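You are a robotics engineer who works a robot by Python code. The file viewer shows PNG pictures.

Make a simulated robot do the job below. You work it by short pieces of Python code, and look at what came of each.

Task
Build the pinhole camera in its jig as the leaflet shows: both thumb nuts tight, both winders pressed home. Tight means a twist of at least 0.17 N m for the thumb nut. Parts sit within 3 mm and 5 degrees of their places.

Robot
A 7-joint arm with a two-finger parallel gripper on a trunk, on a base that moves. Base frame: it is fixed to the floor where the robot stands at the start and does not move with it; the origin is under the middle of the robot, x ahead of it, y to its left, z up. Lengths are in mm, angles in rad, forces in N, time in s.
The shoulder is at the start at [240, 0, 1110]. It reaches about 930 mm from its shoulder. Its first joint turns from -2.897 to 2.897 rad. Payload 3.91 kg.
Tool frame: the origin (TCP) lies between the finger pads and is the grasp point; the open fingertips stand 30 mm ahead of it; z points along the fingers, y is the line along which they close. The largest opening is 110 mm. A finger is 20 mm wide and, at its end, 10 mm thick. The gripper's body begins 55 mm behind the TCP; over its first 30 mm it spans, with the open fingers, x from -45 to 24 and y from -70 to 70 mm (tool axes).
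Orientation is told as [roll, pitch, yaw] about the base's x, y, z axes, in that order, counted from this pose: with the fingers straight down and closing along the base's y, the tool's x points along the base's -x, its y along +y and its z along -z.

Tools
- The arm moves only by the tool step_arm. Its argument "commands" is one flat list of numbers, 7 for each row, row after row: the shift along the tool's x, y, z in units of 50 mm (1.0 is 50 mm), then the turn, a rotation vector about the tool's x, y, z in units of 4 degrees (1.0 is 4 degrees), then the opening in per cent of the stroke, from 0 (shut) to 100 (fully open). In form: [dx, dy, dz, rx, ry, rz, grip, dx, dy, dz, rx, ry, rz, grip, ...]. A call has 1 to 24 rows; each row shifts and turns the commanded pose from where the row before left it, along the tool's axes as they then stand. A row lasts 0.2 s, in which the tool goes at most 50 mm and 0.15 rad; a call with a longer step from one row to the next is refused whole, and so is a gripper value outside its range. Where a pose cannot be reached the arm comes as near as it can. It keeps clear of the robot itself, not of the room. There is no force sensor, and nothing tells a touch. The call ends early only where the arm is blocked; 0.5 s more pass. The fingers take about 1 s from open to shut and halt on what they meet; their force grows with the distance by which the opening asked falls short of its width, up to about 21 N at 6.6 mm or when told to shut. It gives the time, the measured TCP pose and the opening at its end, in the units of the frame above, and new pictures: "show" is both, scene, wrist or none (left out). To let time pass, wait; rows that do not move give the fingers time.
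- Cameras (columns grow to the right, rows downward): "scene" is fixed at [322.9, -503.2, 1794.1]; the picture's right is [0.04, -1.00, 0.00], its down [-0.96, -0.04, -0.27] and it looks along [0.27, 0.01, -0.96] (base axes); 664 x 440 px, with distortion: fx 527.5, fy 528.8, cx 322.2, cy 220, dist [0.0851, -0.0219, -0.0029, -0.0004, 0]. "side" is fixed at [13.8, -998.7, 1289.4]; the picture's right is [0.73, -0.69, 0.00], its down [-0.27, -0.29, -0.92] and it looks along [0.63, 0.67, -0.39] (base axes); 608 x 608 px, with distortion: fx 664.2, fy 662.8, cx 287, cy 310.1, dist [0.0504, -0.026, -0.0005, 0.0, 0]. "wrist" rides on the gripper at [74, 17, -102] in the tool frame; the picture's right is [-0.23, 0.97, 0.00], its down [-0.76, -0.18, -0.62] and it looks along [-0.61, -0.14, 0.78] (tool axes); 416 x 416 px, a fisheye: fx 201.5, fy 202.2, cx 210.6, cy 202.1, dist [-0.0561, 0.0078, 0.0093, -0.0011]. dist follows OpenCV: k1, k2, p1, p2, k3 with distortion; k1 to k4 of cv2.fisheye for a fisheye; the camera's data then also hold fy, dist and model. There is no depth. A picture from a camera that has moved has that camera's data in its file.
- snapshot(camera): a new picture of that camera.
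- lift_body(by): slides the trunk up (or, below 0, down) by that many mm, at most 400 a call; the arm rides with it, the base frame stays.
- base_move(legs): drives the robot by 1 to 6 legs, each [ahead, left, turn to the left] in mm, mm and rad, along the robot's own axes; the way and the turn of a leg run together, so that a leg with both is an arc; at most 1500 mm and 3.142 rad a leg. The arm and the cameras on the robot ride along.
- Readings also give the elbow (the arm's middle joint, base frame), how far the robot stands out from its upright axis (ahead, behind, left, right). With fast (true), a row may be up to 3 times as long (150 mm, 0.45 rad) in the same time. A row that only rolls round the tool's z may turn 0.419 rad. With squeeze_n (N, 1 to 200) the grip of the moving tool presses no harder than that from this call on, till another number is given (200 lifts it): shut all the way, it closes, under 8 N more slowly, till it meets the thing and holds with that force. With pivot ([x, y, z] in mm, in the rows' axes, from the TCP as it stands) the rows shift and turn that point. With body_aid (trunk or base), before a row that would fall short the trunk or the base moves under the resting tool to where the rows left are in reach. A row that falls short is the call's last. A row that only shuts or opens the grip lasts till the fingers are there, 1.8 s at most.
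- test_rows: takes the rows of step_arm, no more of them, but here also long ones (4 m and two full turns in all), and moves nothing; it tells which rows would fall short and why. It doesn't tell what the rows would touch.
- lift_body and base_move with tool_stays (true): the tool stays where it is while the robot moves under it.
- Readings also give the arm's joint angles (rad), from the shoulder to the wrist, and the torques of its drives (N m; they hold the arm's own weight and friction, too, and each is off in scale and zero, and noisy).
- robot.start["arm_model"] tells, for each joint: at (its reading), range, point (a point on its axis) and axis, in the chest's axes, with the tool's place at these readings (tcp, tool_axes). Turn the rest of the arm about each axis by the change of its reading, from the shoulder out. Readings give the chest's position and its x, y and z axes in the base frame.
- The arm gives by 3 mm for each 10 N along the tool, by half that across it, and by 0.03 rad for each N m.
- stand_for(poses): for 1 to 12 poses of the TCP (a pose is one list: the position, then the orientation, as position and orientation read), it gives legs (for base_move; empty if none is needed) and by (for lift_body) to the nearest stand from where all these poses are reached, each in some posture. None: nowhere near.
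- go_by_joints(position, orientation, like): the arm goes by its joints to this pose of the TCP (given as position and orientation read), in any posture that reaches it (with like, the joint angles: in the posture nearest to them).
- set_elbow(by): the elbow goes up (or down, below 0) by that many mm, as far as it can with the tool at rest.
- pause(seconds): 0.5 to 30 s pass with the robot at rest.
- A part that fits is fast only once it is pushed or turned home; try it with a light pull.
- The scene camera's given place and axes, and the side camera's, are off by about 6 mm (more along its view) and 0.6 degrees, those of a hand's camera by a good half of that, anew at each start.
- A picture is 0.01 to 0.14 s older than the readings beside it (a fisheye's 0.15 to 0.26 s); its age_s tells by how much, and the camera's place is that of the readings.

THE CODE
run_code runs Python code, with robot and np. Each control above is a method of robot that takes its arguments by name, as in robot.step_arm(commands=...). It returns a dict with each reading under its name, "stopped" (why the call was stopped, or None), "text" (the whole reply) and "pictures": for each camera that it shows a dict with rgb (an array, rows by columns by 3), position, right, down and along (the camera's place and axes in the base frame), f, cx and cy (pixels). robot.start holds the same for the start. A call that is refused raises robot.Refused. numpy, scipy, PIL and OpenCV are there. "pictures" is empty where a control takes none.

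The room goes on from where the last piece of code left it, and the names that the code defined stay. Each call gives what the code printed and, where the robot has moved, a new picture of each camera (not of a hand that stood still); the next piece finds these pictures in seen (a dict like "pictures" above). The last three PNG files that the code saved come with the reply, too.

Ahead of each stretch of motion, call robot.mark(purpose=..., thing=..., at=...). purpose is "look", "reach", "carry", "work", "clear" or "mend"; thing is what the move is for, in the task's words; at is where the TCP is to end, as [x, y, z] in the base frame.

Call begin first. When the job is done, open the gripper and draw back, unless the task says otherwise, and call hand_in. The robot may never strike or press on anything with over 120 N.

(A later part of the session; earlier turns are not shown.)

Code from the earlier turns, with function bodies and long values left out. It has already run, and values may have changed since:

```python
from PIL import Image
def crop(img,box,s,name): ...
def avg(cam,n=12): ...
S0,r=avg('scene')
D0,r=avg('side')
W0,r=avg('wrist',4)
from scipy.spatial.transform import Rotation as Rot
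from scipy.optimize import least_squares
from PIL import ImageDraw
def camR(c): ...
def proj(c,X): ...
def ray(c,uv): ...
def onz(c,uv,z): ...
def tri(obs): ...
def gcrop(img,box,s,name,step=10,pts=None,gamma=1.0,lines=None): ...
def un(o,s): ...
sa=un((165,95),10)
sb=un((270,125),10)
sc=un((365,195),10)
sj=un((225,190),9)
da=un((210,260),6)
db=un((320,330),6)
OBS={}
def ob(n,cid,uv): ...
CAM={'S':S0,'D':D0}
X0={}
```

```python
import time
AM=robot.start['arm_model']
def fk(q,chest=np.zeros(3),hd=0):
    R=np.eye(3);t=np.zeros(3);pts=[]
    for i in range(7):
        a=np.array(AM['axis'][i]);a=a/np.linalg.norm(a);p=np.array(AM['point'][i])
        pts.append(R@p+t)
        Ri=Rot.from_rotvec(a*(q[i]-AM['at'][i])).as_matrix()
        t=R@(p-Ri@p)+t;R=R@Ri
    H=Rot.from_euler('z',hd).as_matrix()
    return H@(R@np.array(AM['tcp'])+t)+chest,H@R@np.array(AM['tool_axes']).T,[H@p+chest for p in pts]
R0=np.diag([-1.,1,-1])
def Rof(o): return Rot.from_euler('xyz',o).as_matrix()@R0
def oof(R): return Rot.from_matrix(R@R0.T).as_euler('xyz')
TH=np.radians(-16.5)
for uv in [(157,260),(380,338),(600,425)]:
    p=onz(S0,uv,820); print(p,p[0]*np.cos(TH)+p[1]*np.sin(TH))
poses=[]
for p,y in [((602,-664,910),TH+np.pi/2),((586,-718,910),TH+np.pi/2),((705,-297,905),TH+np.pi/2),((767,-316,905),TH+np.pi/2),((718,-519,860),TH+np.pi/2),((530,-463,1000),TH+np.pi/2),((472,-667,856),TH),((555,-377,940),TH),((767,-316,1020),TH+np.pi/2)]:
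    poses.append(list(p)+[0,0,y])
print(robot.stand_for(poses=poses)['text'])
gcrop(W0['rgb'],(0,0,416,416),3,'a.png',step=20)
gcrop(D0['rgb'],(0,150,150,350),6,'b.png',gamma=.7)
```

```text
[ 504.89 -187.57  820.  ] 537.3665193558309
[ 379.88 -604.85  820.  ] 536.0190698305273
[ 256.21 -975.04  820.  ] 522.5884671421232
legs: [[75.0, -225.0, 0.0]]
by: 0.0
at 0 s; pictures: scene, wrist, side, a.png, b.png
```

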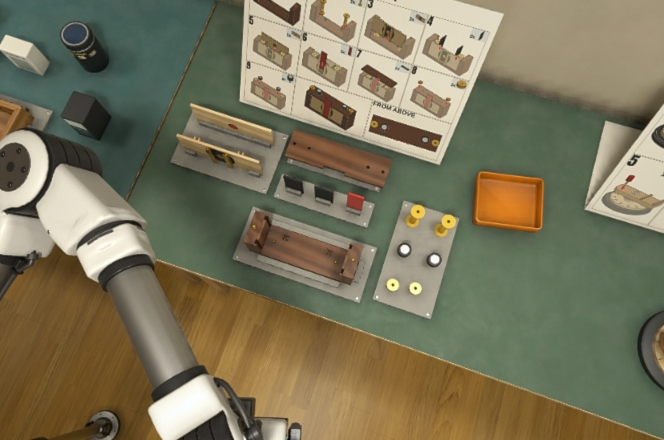

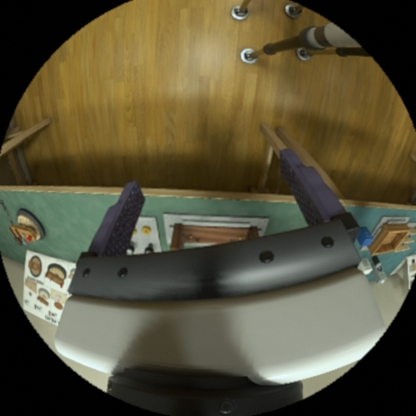

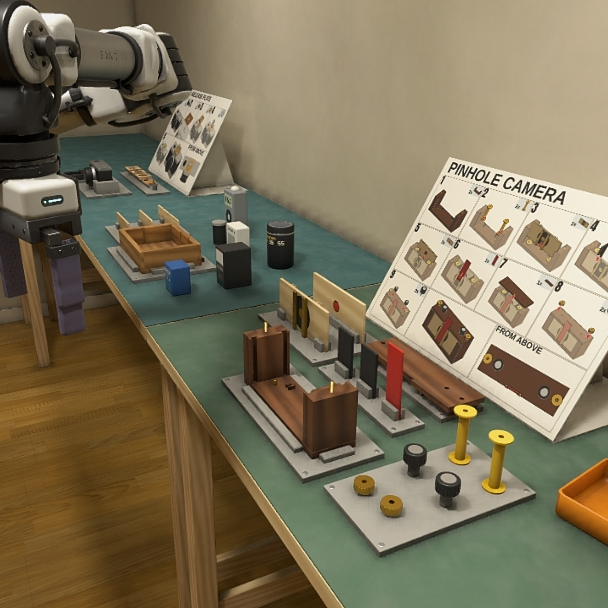

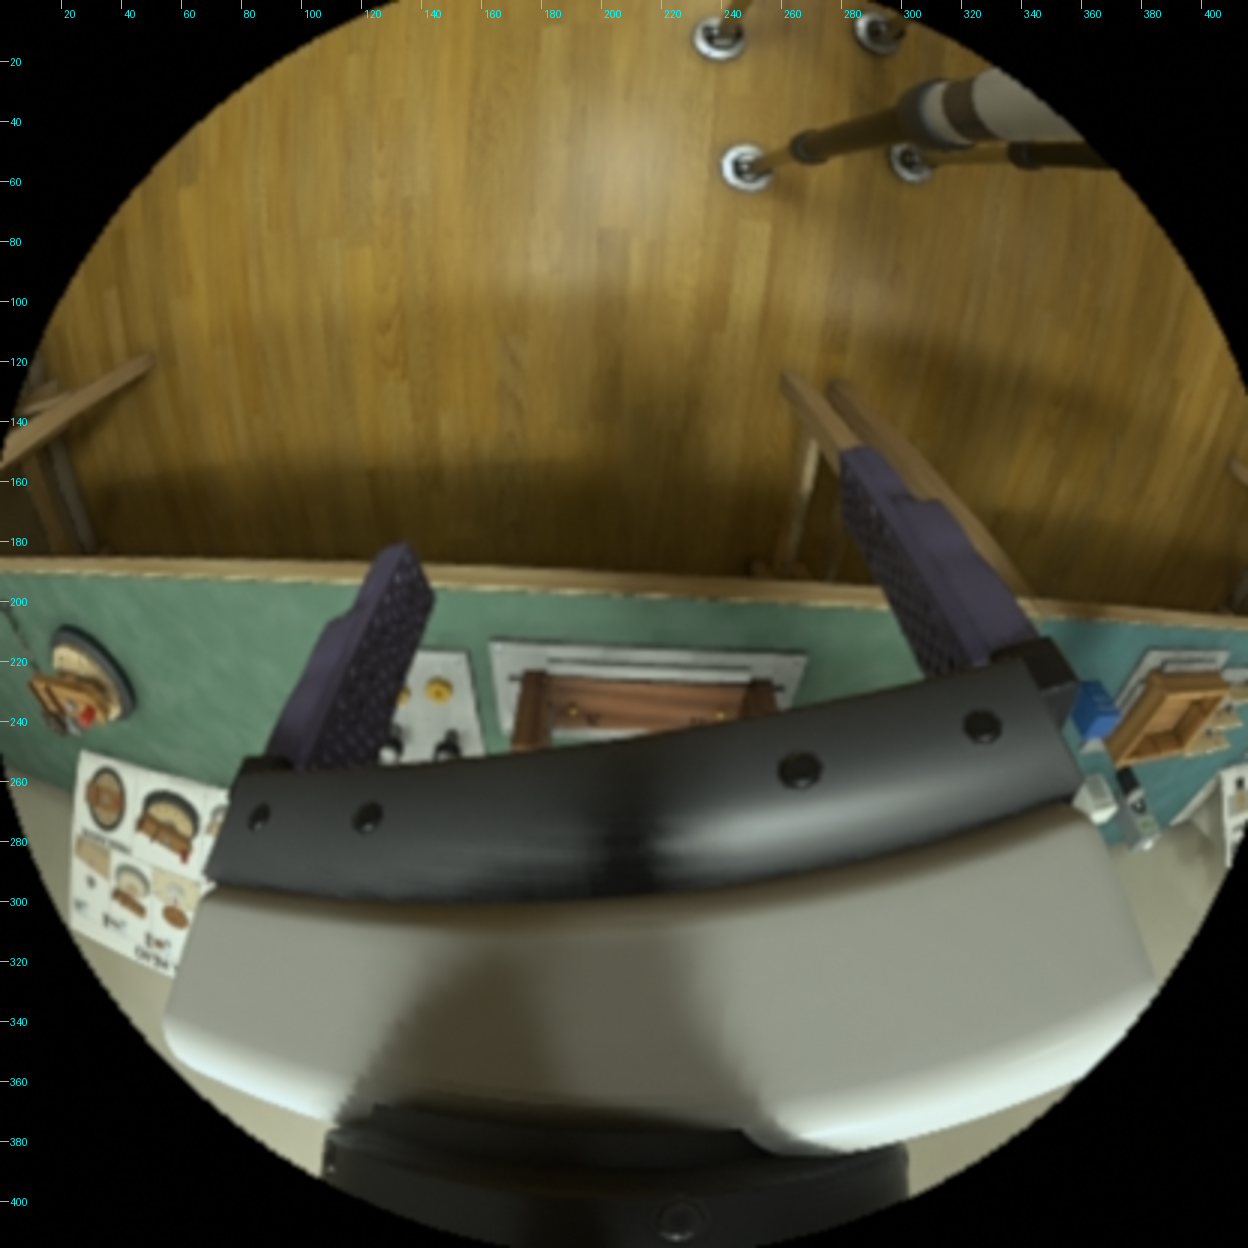

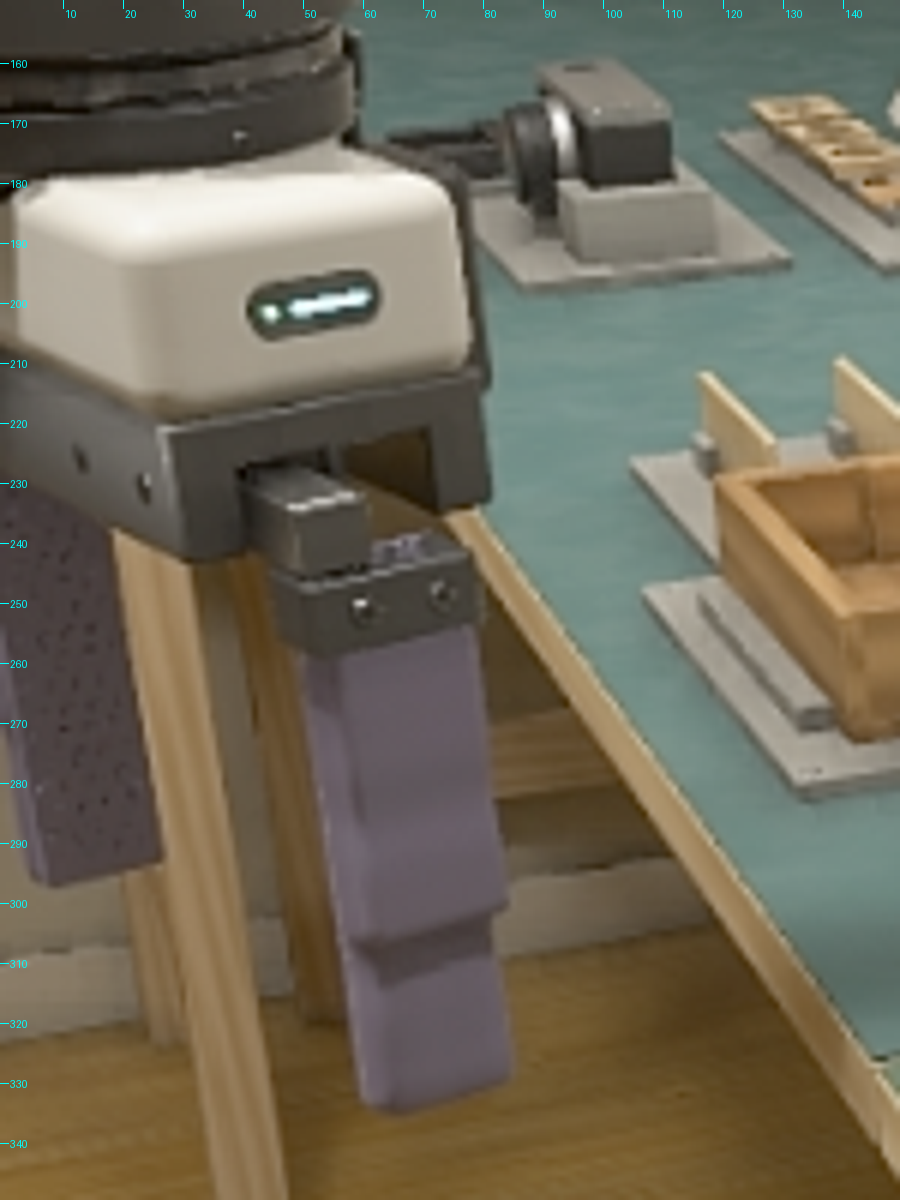

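```python
def Rz(y): return Rof([0,0,y])
def rows_between(poses,start):
    p,R=start;out=[]
    for (p2,R2,g) in poses:
        d=R.T@(np.array(p2)-p)/50; rv=Rot.from_matrix(R.T@R2).as_rotvec()/np.radians(4)
        out+=list(d)+list(rv)+[g]; p,R=np.array(p2,float),R2
    return [float(x) for x in out]
sh=np.array([30,-210,0.])
Y=TH+np.pi/2
pts=[(602,-664,1000),(602,-664,910),(586,-718,910),(586,-718,1020),(547,-405,1020),(547,-405,915),(705,-297,1000),(705,-297,905),(767,-316,905),(767,-316,1020),(718,-519,860),(530,-463,1000),(472,-667,856)]
st=(np.array([245,-414.8,1067.4]),Rz(0))
r=robot.test_rows(commands=rows_between([(np.array(p)-sh,Rz(Y),100) for p in pts],st))
print(r)
# leaflet plane
for n,s,d in [('lfBL',sa(742,62),da(936,337)),('lfBR',un((160,90),4.5)(1257,337),un((360,150),4.5)(872,1317))]:
    X,e=tri([(S0,s),(D0,d)]);print(n,X,e,X[0]*np.cos(TH)+X[1]*np.sin(TH))
for n,s,d in [('fa_TL',un((160,90),4.5)(962,112),db(1028,86)),('nut8',un((230,0),5)(951,410),un((360,150),4.5)(908,688)),('sp',un((230,0),5)(582,77),un((360,150),4.5)(657,320))]:
    X,e=tri([(S0,s),(D0,d)]);print(n,X,e,X[0]*np.cos(TH)+X[1]*np.sin(TH))
```

```text
{'stopped': None, 'text': 'every row is in reach', 'every row is in reach': '', 'pictures': {}}
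lfBL [ 841.73 -315.19  821.49] [array([ 1.7 , -1.72]), array([-2.76,  0.56])] 896.591084689182
lfBR [ 721.12 -719.08  817.51] [array([ 1.35, -1.02]), array([-2.73,  0.58])] 895.6546788576663
fa_TL [ 792.92 -583.11  878.63] [array([ 1.4, -1.2]), array([-2.47,  0.63])] 925.8771991201563
nut8 [ 819.8  -657.56  955.74] [array([ 1.84, -1.43]), array([-3.11,  0.93])] 972.802259478759
sp [ 899.65 -522.21 1022.37] [array([ 2.1 , -1.86]), array([-3.09,  1.04])] 1010.9209802444582
at 0 s; pictures: scene, wrist, side
```

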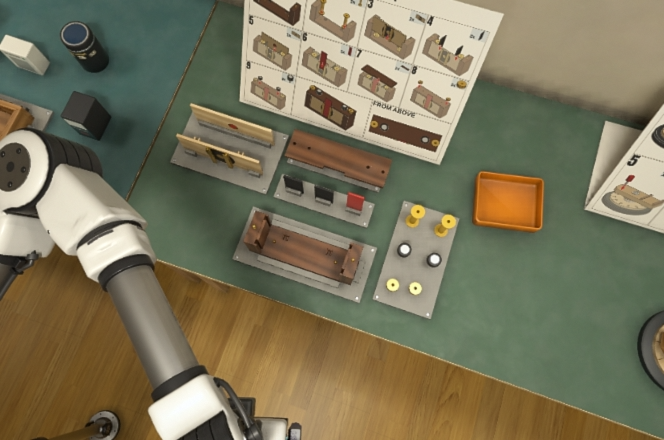

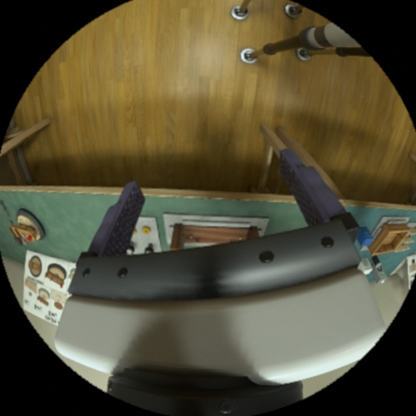

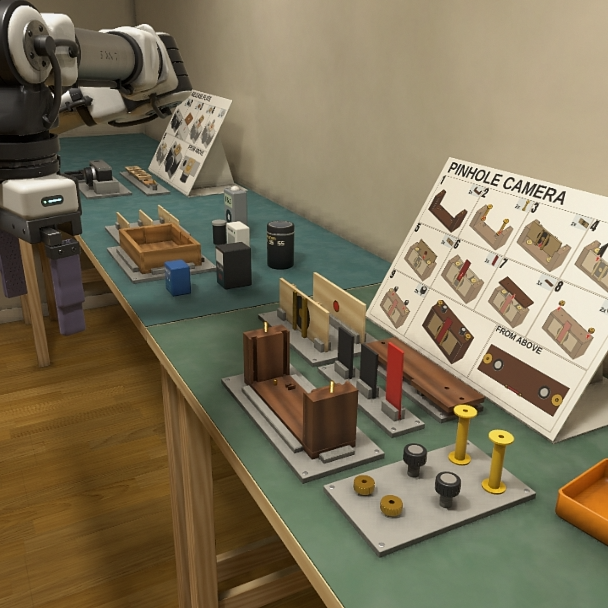

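```python
LOG=[]
def rec(r,tag,n=4):
    e={'tag':tag,'r':{k:v for k,v in r.items() if k not in('pictures','text')}}
    for cam,k in(('wrist','W'),('side','D'),('scene','S')):
        e[k],_=avg(cam,n)
    LOG.append(e); return e
def show(r):
    print({k:r[k] for k in ('stopped','clock','position','orientation','finger_gap') if k in r}); print(' q',r['joint angles'],' tq',r['joint torques'],' elbow',r['elbow'],' chest',r['chest position'])
LOG.append({'tag':'start','r':{k:v for k,v in robot.start.items() if k not in('pictures','text')},'W':W0,'D':D0,'S':S0})
robot.mark(purpose='reach',thing='spool',at=[602,-664,912])
r=robot.base_move(legs=[[30,-210,0]])
print(r['text']); e=rec(r,'base')
print({a:b for a,b in e['W'].items() if a!='rgb'})
```

```text
clock: 2.5
position: [273.3, -625.0, 1066.0]
orientation: [0.0, 0.0, -0.001]
finger_gap: 109.9
joint angles: [0.492, 1.871, 1.314, 2.011, 1.189, 1.663, 0.581]
joint torques: [1.14, 15.18, -9.34, -2.92, -0.01, 0.1, -0.03]
elbow: [552.9, -400.5, 1226.8]
trunk travel left (down, up): [-625.0, 57.0]
robot x, y, heading: [29.1, -210.0, -0.002]
stands out: [595.0, 340.0, 340.0, 485.0]
chest position: [170.4, -210.1, 1109.5]
chest axes: [[1.0, -0.0014, -0.0001], [0.0014, 1.0, 0.0003], [0.0001, -0.0003, 1.0]]
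{'position': array([ 199.9, -607.3, 1169.3]), 'right': array([ 0.23,  0.97, -0.  ]), 'down': array([ 0.76, -0.18,  0.62]), 'along': array([ 0.61, -0.14, -0.78]), 'f': 201.5, 'cx': 210.6, 'cy': 202.1, 'fy': 202.2, 'dist': array([-0.06,  0.01,  0.01, -0.  ]), 'model': 'fisheye', 'age_s': 0.218, 'std': np.float32(5.7945895)}
at 3 s; pictures: scene, wrist, side
```

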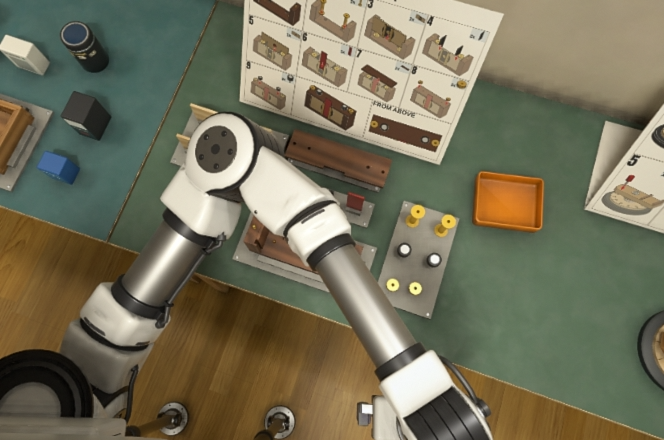

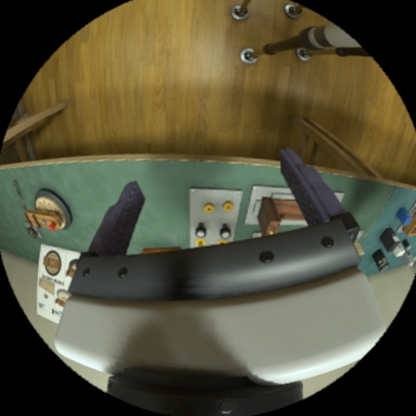

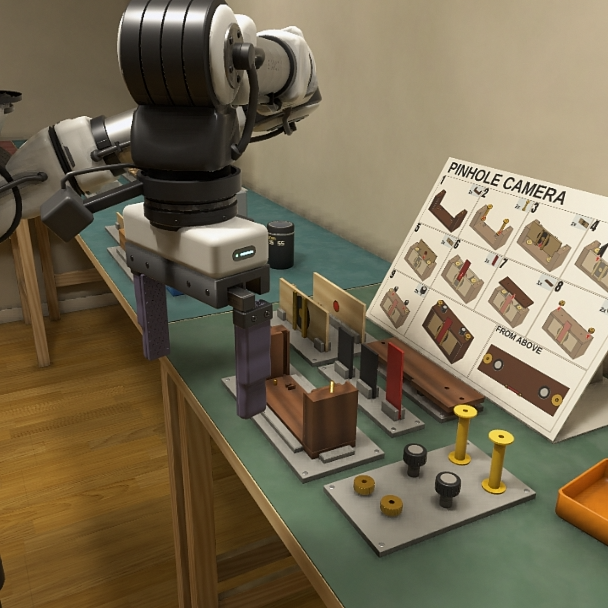

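```python
np.set_printoptions(precision=3,suppress=True,linewidth=160)
for i in range(3):
    r2=robot.snapshot(camera='wrist'); p=r2['pictures']['wrist']; print(p['position'],p['right'].tolist(),p['down'].tolist(),p['age_s'],r2.keys())
LOG.pop(); e=rec(r,'base'); print(e['W']['std'],e['D']['std'])
gcrop(e['D']['rgb'],(110,200,300,430),6,'a.png',gamma=.7)
gcrop(e['W']['rgb'],(170,160,350,260),8,'b.png',gamma=.8)
```

```text
[ 199.9 -607.3 1169.3] [0.2273, 0.9738, -0.0002] [0.7621, -0.1778, 0.6226] 0.218 dict_keys(['stopped', 'text', 'taken', 'pictures'])
[ 199.9 -607.3 1169.3] [0.2273, 0.9738, -0.0002] [0.7621, -0.1778, 0.6226] 0.218 dict_keys(['stopped', 'text', 'taken', 'pictures'])
[ 199.9 -607.3 1169.3] [0.2273, 0.9738, -0.0002] [0.7621, -0.1778, 0.6226] 0.218 dict_keys(['stopped', 'text', 'taken', 'pictures'])
2.903048 0.60267925
at 3 s; pictures: a.png, b.png
```

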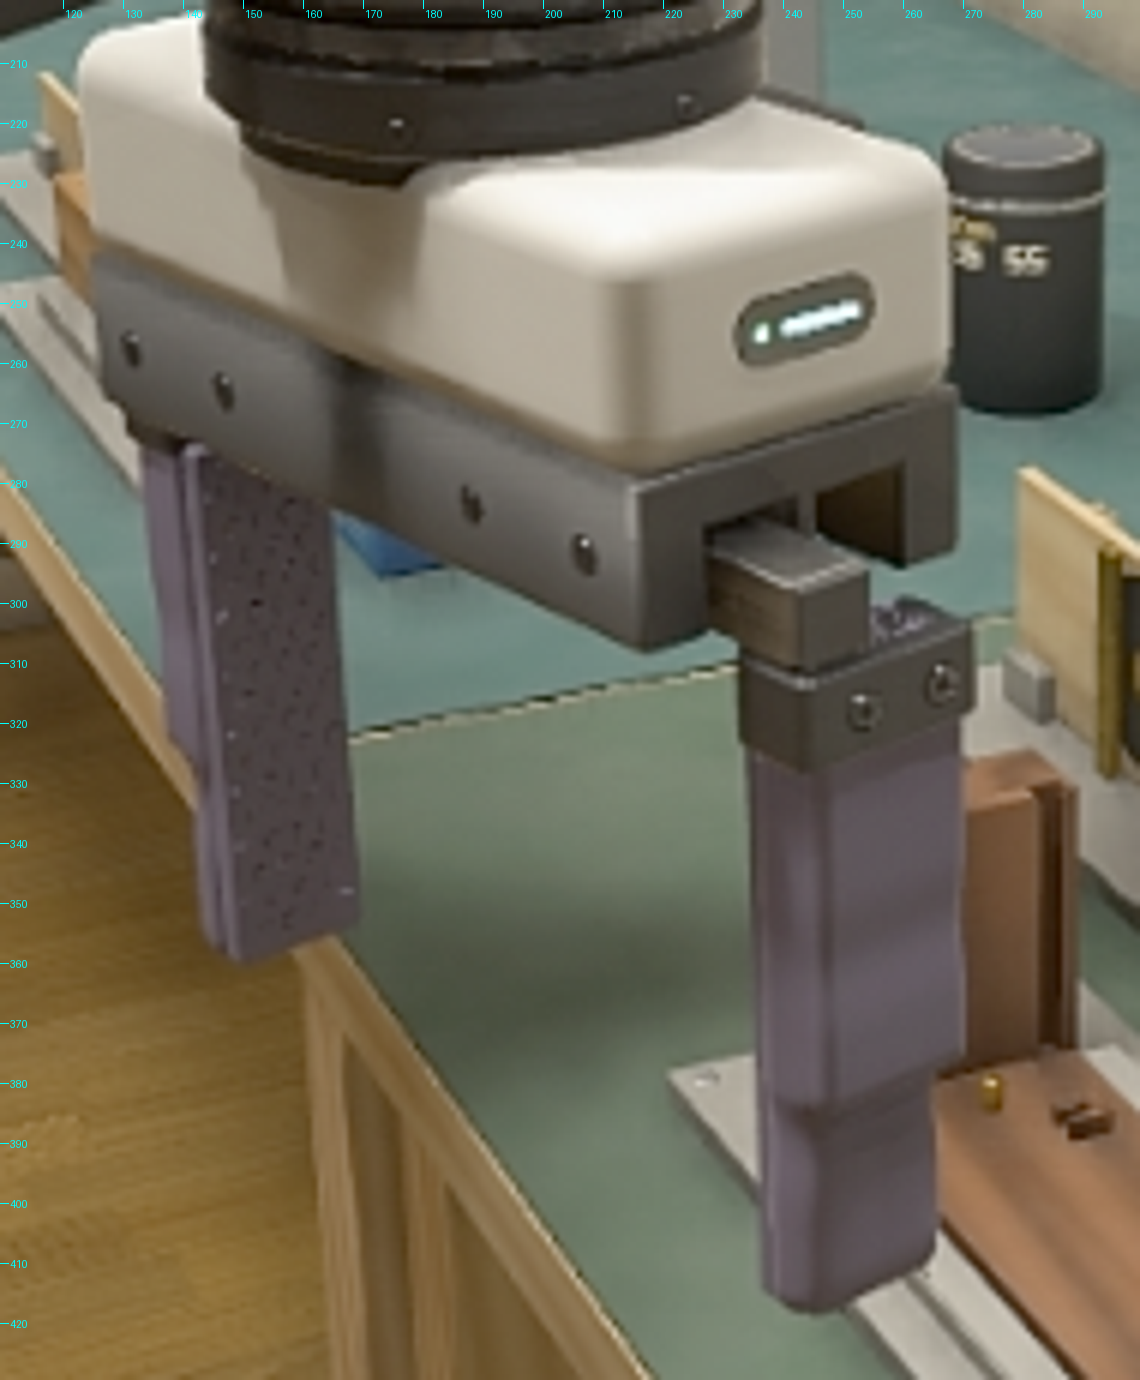

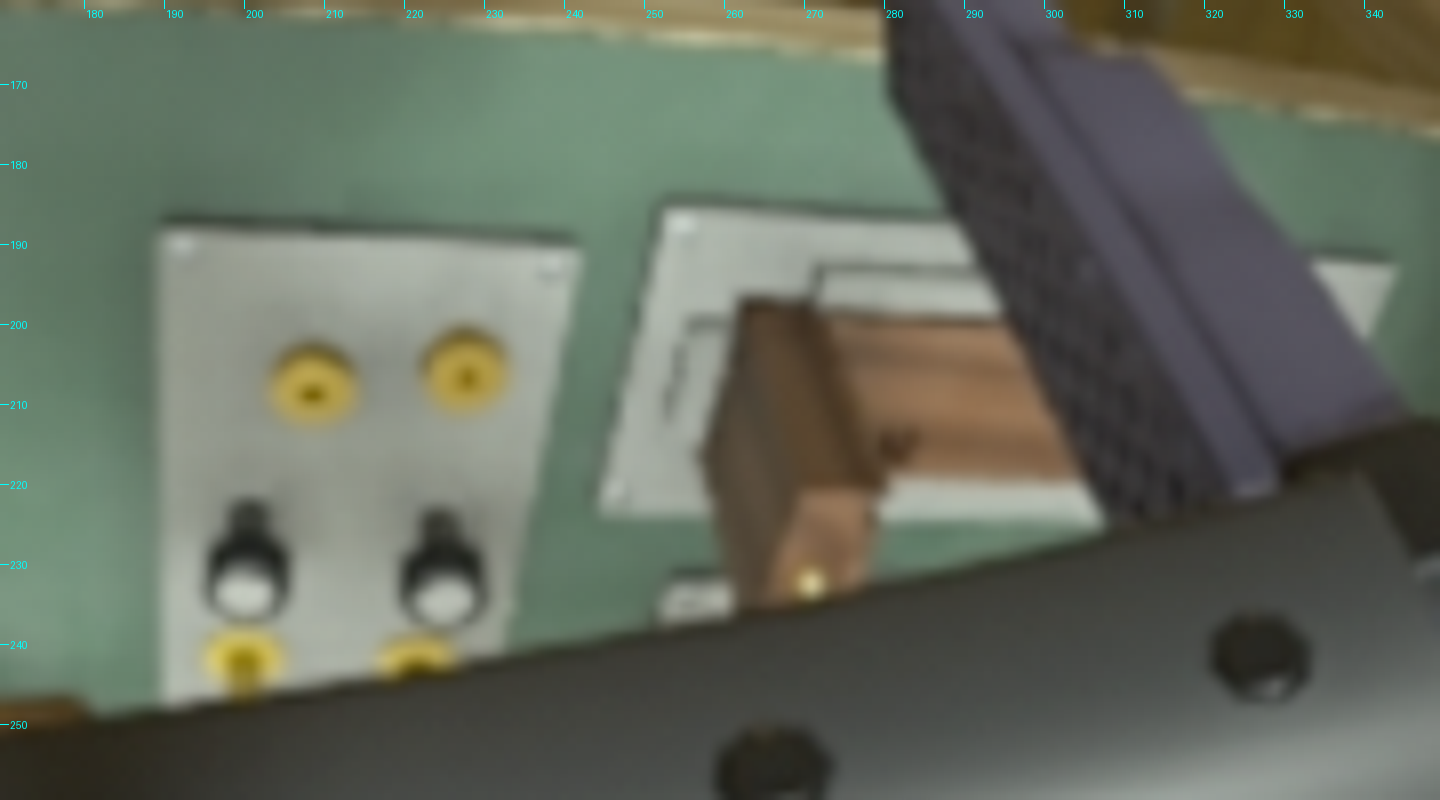

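```python
from scipy.spatial.transform import Slerp
from scipy.interpolate import CubicSpline
CMD={'p':np.array([273.8,-625.0,1066.7]),'R':Rz(0),'g':100.}
def plan(way,R=None,g=None,vmax=40,wmax=0.13,blend=35,gspan=(0,1),rspan=(0,1),ease=True,acc=14):
    """way: list of points. corner-rounded polyline, eased"""
    P=[CMD['p']]+[np.array(w,float) for w in way]
    pts=[P[0]]
    for i in range(1,len(P)-1):
        a,b,c=P[i-1],P[i],P[i+1]
        la,lc=np.linalg.norm(b-a),np.linalg.norm(c-b)
        k=min(blend,la*(0.999 if i==1 else .5),lc*(0.999 if i==len(P)-2 else .5))
        s=b+(a-b)/la*k;e=b+(c-b)/lc*k
        for t in np.linspace(0,1,12): pts.append((1-t)**2*s+2*t*(1-t)*b+t*t*e)
    pts.append(P[-1]); pts=np.array(pts)
    s=np.r_[0,np.cumsum(np.linalg.norm(np.diff(pts,axis=0),axis=1))];L=s[-1]
    R=CMD['R'] if R is None else R; g=CMD['g'] if g is None else g
    rv=Rot.from_matrix(CMD['R'].T@R).as_rotvec();A=np.linalg.norm(rv)
    for n in range(1,200):
        w=np.minimum(np.minimum(np.arange(1,n+1),np.arange(n,0,-1))*acc,vmax).astype(float) if ease else np.ones(n)*vmax
        if w.sum()<L: continue
        f=np.cumsum(w)/w.sum()
        fr=np.clip((f-rspan[0])/(rspan[1]-rspan[0]),0,1)
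        if np.max(np.diff(np.r_[0,fr]))*A<=wmax: break
    out=[]
    for fi,ri in zip(f,fr):
        p=np.array([np.interp(fi*L,s,pts[:,k]) for k in range(3)]) if L>1e-9 else P[-1]
        fg=np.clip((fi-gspan[0])/(gspan[1]-gspan[0]),0,1)
        out.append((p,CMD['R']@Rot.from_rotvec(rv*ri).as_matrix(),float(CMD['g']+(g-CMD['g'])*fg)))
    return out
def run(poses,**kw):
    r=None
    for i in range(0,len(poses),24):
        ch=poses[i:i+24]
        r=robot.step_arm(commands=rows_between(ch,(CMD['p'],CMD['R'])),**kw)
        CMD.update(p=np.array(ch[-1][0]),R=ch[-1][1],g=ch[-1][2])
        if r['stopped']: print('STOPPED',r['text']); break
    show(r); print(' cmd',CMD['p'],oof(CMD['R']),' read-cmd',np.array(r['position'])-CMD['p'])
    return r
def rec(r,tag,n=6):
    time.sleep(0.4)
    e={'tag':tag,'r':{k:v for k,v in r.items() if k not in('pictures','text')},'cmd':dict(CMD)}
    for cam,k in(('side','D'),('scene','S'),('wrist','W')):
        e[k],_=avg(cam,n*2 if k=='W' else n)
    LOG.append(e); return e
Y=TH+np.pi/2
pl=plan([(602,-664,985)],R=Rz(Y),g=45)
print(len(pl))
r=run(pl); e=rec(r,'sp1_hover'); print(e['W']['position'],e['W']['std'])
gcrop(e['W']['rgb'],(60,20,380,290),4.5,'a.png')
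gcrop(e['D']['rgb'],(370,200,570,520),4,'b.png',gamma=.8)
```

```text
12
{'stopped': None, 'clock': 5.8, 'position': [600.9, -666.4, 983.8], 'orientation': [0.002, -0.004, 1.279], 'finger_gap': 55.2}
 q [0.169, 1.782, 1.592, 1.524, 1.358, 1.566, 0.171]  tq [1.17, 19.69, -10.27, -2.12, 0.02, 0.2, 0.02]  elbow [609.7, -301.4, 1184.3]  chest [170.4, -210.2, 1109.5]
 cmd [ 602. -664.  985.] [0.    0.    1.283]  read-cmd [-1.1 -2.4 -1.2]
[ 564.2 -732.  1086. ] 4.2783976
at 6 s; pictures: scene, wrist, side, a.png, b.png
```

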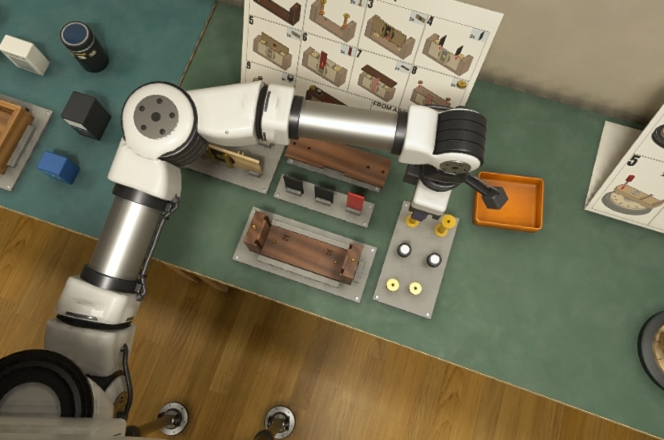

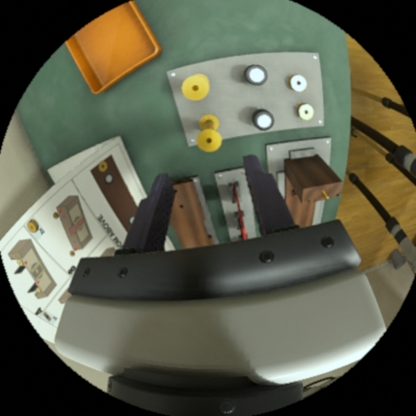

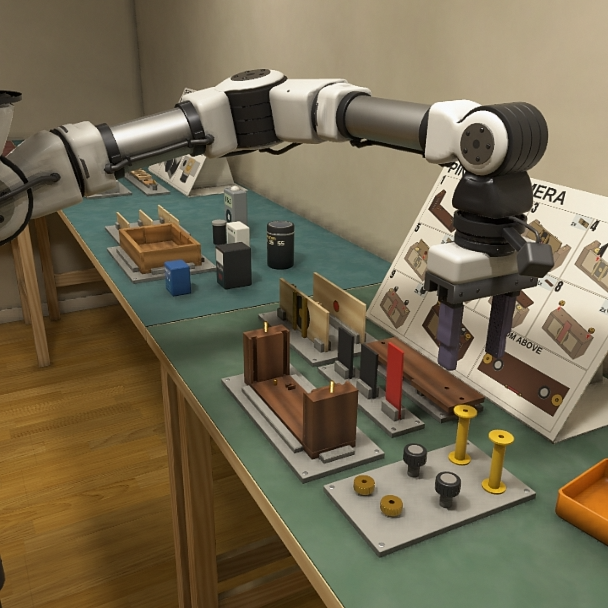

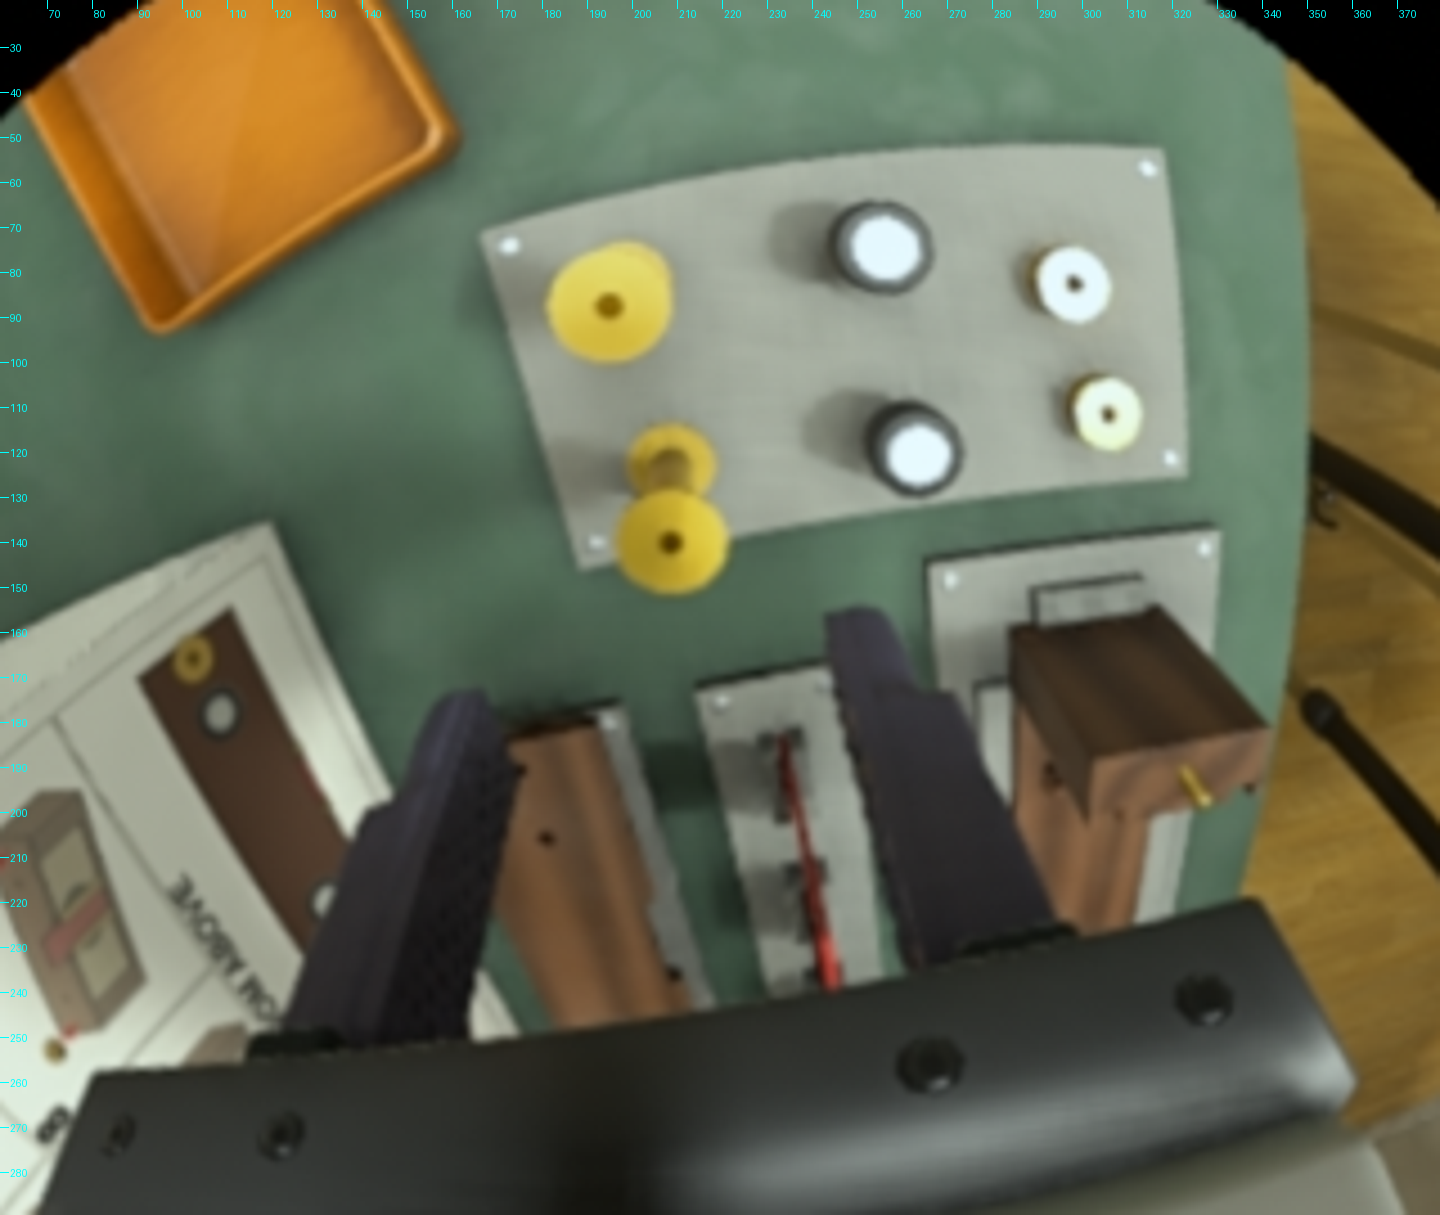

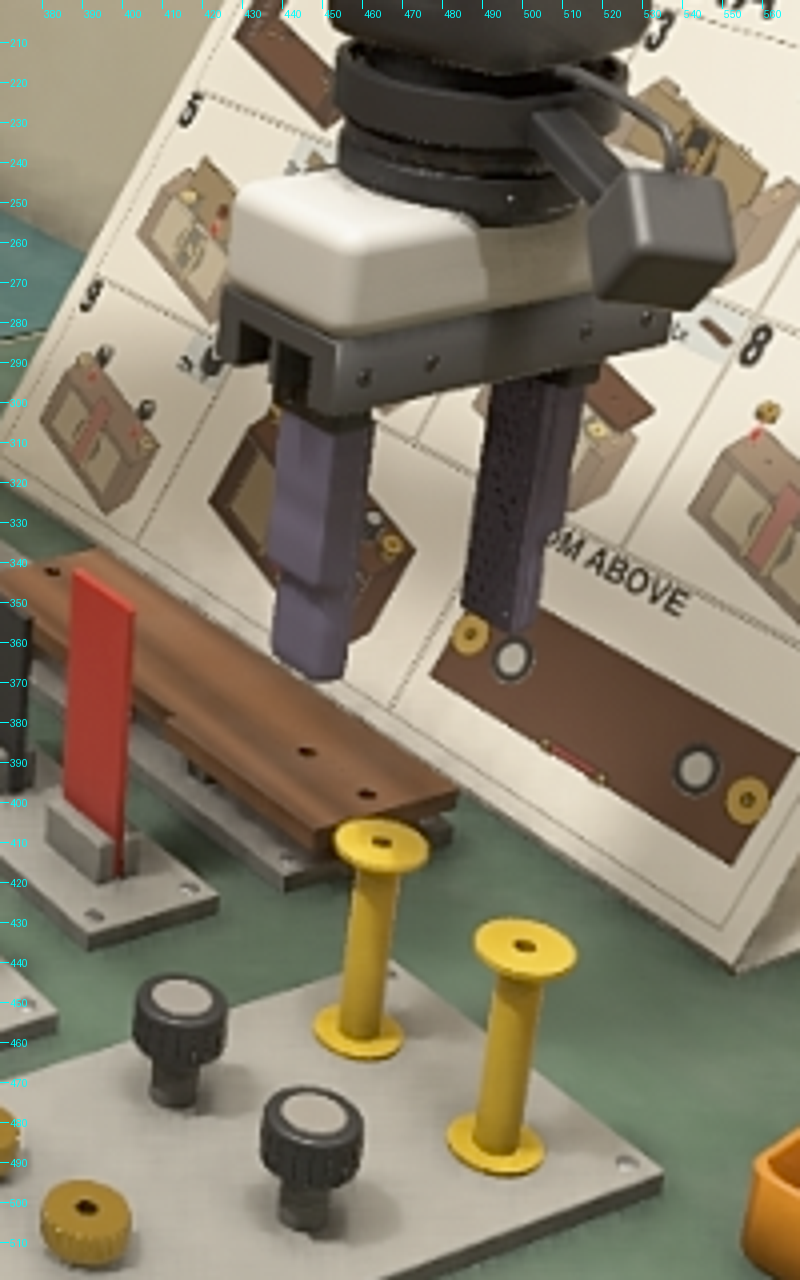

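```python
MOUNT_p=np.array([74,17,-102.5])
def nominal_mount():
    Rs=[];ps=[]
    for e in LOG:
        R=Rof(e['r']['orientation']); Rs.append(Rot.from_matrix(R.T@camR(e['W']).T)); ps.append(R.T@(e['W']['position']-e['r']['position']))
    print(np.array(ps)); print([r.as_matrix().T for r in Rs])
    return Rot.concatenate(Rs).mean().as_matrix()
MOUNT_R=nominal_mount()
wh=un((60,20),4.5); wb=un((170,160),8); w0=un((0,0),3)
for n,uv in dict(sp2=(609,306),sp1=(671,542),w2=(885,247),w1=(918,454),n2=(1074,283),n1=(1108,414),smBR=(1147,167),smBL=(1170,458),smTR=(509,245),smTL=(597,541),jigTR=(950,579),jigBR=(1204,547),blTR=(721,700),lid3=(546,837),studR=(1203,801),postR_fo=(1269,727),postR_bo=(1093,762)).items(): ob(n,('W',2),wh(*uv))
for n,uv in dict(n2=(312,393),n1=(467,377),w2=(243,595),w1=(443,597),smBR=(182,245),smBL=(550,268),jigBR=(681,225),jigTR=(615,491),studR=(811,584)).items(): ob(n,('W',1),wb(*uv))
for n,uv in dict(n1=(439,691),pinL=(720,716)).items(): ob(n,('W',0),w0(*uv))
ob('smTR','D',db(1240,964)); ob('smTL','S',sc(411,101))
X0['smTR']=onz(D0,db(1240,964),824); X0['smTL']=onz(S0,sc(411,101),825)
d1=un((110,200),6); d2=un((370,200),4); d0=un((0,150),6)
GOBS=[('g1',('D',1),d1(131,349)),('g2',('D',1),d1(224,391)),('g3',('D',1),d1(471,506)),('g4',('D',1),d1(584,553)),
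('g1',('D',2),d2(364,376)),('g2',('D',2),d2(432,362)),('g3',('D',2),d2(586,330)),('g4',('D',2),d2(646,317)),
('g3',('D',0),d0(80,459)),('g4',('D',0),d0(146,487)),
('g1',('W',2),wh(1203,1000)),('g2',('W',2),wh(930,1065)),('g3',('W',2),wh(281,1135)),('g4',('W',2),wh(119,1134))]
def mk(c,p,Rc):
    d=dict(c); d['position']=p; d['right'],d['down'],d['along']=Rc[:,0],Rc[:,1],Rc[:,2]; return d
def toolread(e):
    Rt=camR(e['W']).T@MOUNT_R.T; return e['W']['position']-Rt@MOUNT_p,Rt
def rv(v): return Rot.from_rotvec(np.array(v)*1e-3).as_matrix()
names=list(OBS)
def unpack(x):
    S=mk(S0,S0['position']+x[0:3],rv(x[3:6])@camR(S0).T); D=mk(D0,D0['position']+x[6:9],rv(x[9:12])@camR(D0).T)
    mp=MOUNT_p+x[12:15]; mR=rv(x[15:18])@MOUNT_R
    g=x[18:22]; G={'g1':[g[0],g[1],g[3]],'g2':[g[0],g[2],g[3]],'g3':[g[0],-g[2],g[3]],'g4':[g[0],-g[1],g[3]]}
    T=[];k=22
    for e in LOG[:3]:
        p,R=toolread(e);T.append((p+x[k:k+3],rv(x[k+3:k+6])@R));k+=6
    Xs={n:x[k+3*i:k+3*i+3] for i,n in enumerate(names)}
    return S,D,mp,mR,G,T,Xs
def res(x,pr=False):
    S,D,mp,mR,G,T,Xs=unpack(x)
    W=[mk(W0,p+R@mp,R@mR) for p,R in T]
    out=[x[0:3]/6,x[3:6]/8,x[6:9]/6,x[9:12]/8,x[12:15]/3,x[15:18]/5]
    for i in range(3): out+=[x[22+6*i:25+6*i]/.7,x[25+6*i:28+6*i]/1.5]
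    for n,o in OBS.items():
        for k,uv in o.items():
            c=S if k=='S' else D if k=='D' else W[k[1]]
            d=proj(c,Xs[n])[0]-uv; out.append(d/.25)
            if pr and np.abs(d).max()>.4: print(n,k,d)
    for n,k,uv in GOBS:
        p,R=T[k[1]]; d=proj(D if k[0]=='D' else W[k[1]],p+R@np.array(G[n]))[0]-uv; out.append(d/(.4 if k[0]=='D' else .8))
        if pr: print(n,k,d)
    pl=['jigBL','jigBR','jigTR','blBL','blBR','blTR','pnBR','pnBL','smBL','smBR','smTR','smTL']
    z=np.array([Xs[n][2] for n in pl]); out.append((z-z.mean())/.3)
    return np.concatenate(out)
x=np.r_[np.zeros(18),[22,50,30,-63],np.zeros(18),np.concatenate([X0[n] for n in names])]
sol=least_squares(res,x,loss='soft_l1'); x=sol.x; res(x,True)
print(x[:40]); S,D,mp,mR,G,T,Xs=unpack(x)
for n in names: print(n,Xs[n])
cov=np.linalg.inv(sol.jac.T@sol.jac); print(np.sqrt(np.diag(cov))[:43])
```

```text
[[  73.883   16.774 -102.7  ]
 [  73.418   17.627 -103.3  ]
 [  72.975   16.482 -102.46 ]]
[array([[-0.228,  0.974,  0.001],
       [-0.762, -0.178, -0.623],
       [-0.606, -0.143,  0.782]]), array([[-0.226,  0.974,  0.   ],
       [-0.762, -0.177, -0.623],
       [-0.606, -0.141,  0.783]]), array([[-0.228,  0.974, -0.   ],
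       [-0.761, -0.178, -0.623],
       [-0.607, -0.142,  0.782]])]
jigBR S [-0.004  0.411]
jigTR ('W', 1) [0.421 0.184]
w2 ('W', 1) [-0.054 -0.439]
studR ('W', 1) [0.663 4.025]
g1 ('D', 1) [-0.03  -0.045]
g2 ('D', 1) [-0.13 -0.04]
g3 ('D', 1) [ 0.071 -0.384]
g4 ('D', 1) [0.036 0.336]
g1 ('D', 2) [0.293 0.111]
g2 ('D', 2) [-0.173  0.142]
g3 ('D', 2) [-0.02   0.036]
g4 ('D', 2) [0.224 0.09 ]
g3 ('D', 0) [ 0.217 -0.405]
g4 ('D', 0) [-0.176  0.215]
g1 ('W', 2) [-0.102  0.28 ]
g2 ('W', 2) [0.028 0.109]
g3 ('W', 2) [ 0.482 -0.073]
g4 ('W', 2) [-0.031 -0.071]
[  4.402  -2.096   4.021  -2.644   4.025  -7.602  -0.412   3.483   5.574  -8.774   3.191  -1.091   0.671   2.705   2.383  -2.184  -2.451  -0.853  23.522
  45.809  25.153 -65.531  -0.27   -0.134  -0.447  -0.378   0.202   0.141   0.262   0.14    0.378   0.84   -1.089  -0.408  -0.036  -0.02   -0.057  -0.608
  -0.388   0.364]
jigBL [ 518.23  -341.006  827.52 ]
jigBR [ 449.111 -566.17   827.448]
jigTR [ 540.296 -594.271  827.426]
blBL [ 642.315 -410.457  827.415]
blBR [ 590.98  -578.939  827.475]
blTR [ 625.794 -589.818  827.443]
pnBR [ 651.486 -383.007  827.546]
pnBL [ 704.957 -205.289  827.566]
smBL [ 453.49  -602.921  827.587]
smBR [ 425.25  -694.848  827.62 ]
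sp1 [ 599.096 -668.387  892.619]
sp2 [ 582.677 -722.066  892.774]
w1 [ 536.802 -649.403  860.353]
w2 [ 520.325 -703.02   860.966]
n1 [ 474.612 -630.184  839.458]
n2 [ 469.791 -671.146  840.086]
lid1 [ 742.903 -438.219  844.745]
lid3 [ 699.018 -581.961  845.08 ]
lid4 [ 690.306 -610.533  844.861]
studL [ 555.101 -381.318  919.246]
studR [ 503.146 -553.14   918.864]
pinL [ 546.96  -409.898  844.324]
frL [ 729.931 -224.65   893.114]
frR [ 682.93  -378.431  893.457]
bkL [ 791.651 -244.033  893.679]
bkR [ 744.275 -397.868  895.276]
shL [ 619.    -542.233  925.28 ]
shR [ 611.356 -569.866  924.142]
b1L [ 657.275 -425.761  894.133]
b1R [ 648.001 -458.885  893.993]
b2L [ 640.367 -482.615  893.358]
b2R [ 629.592 -516.451  894.666]
postR_fo [ 472.784 -554.114  905.026]
postR_bo [ 528.659 -570.714  905.609]
postL_fo [ 530.64  -363.526  904.493]
postL_bo [ 586.164 -380.513  904.882]
smTR [ 603.359 -749.666  827.417]
smTL [ 630.819 -657.978  827.427]
[3.243 3.247 4.135 3.324 3.267 2.397 2.69  1.963 3.645 1.287 1.419 2.257 1.473 0.298 3.585 1.901 1.694 2.189 1.34  0.293 0.217 3.604 0.631 0.646 0.604 1.478
 1.292 1.406 0.571 0.635 0.56  1.614 1.473 1.45  0.666 0.673 0.574 1.482 1.447 1.434 0.981 1.004 3.928]
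at 6 s; pictures: none, as the robot has not moved
```

```python
del OBS['studR'][('W',1)]
def boxedges(lo,hi):
    E=[]
    for a in range(3):
        b,c=(a+1)%3,(a+2)%3
        for sb_ in(lo,hi):
            for sc_ in(lo,hi):
                p=np.zeros(3);q=np.zeros(3);p[a]=lo[a];q[a]=hi[a];p[b]=q[b]=sb_[b];p[c]=q[c]=sc_[c];E.append((p,q))
    return E
def lines(c,E,p=np.zeros(3),R=np.eye(3),n=8):
    return [proj(c,(np.linspace(a,b,n))@R.T+p) for a,b in E]
def fing(g): return boxedges([-10,g/2,5],[10,g/2+10,30])+boxedges([-10,-g/2-10,5],[10,-g/2,30])+[(np.array([sx*10,sy*g/2,-45]),np.array([sx*10,sy*g/2,5])) for sx in(1,-1) for sy in (1,-1)]
Wc=[mk(W0,p+R@mp,R@mR) for p,R in T]
gcrop(LOG[1]['D']['rgb'],(130,290,290,430),8,'a.png',gamma=.7,lines=lines(D,fing(110),*T[1]))
gcrop(LOG[2]['W']['rgb'],(130,140,300,250),8,'b.png',gamma=.6,lines=lines(Wc[2],fing(49.5),*T[2]))
gcrop(LOG[1]['W']['rgb'],(90,135,340,250),6,'c.png',gamma=.6,lines=lines(Wc[1],fing(110),*T[1]))
```

```text
at 6 s; pictures: a.png, b.png, c.png
```

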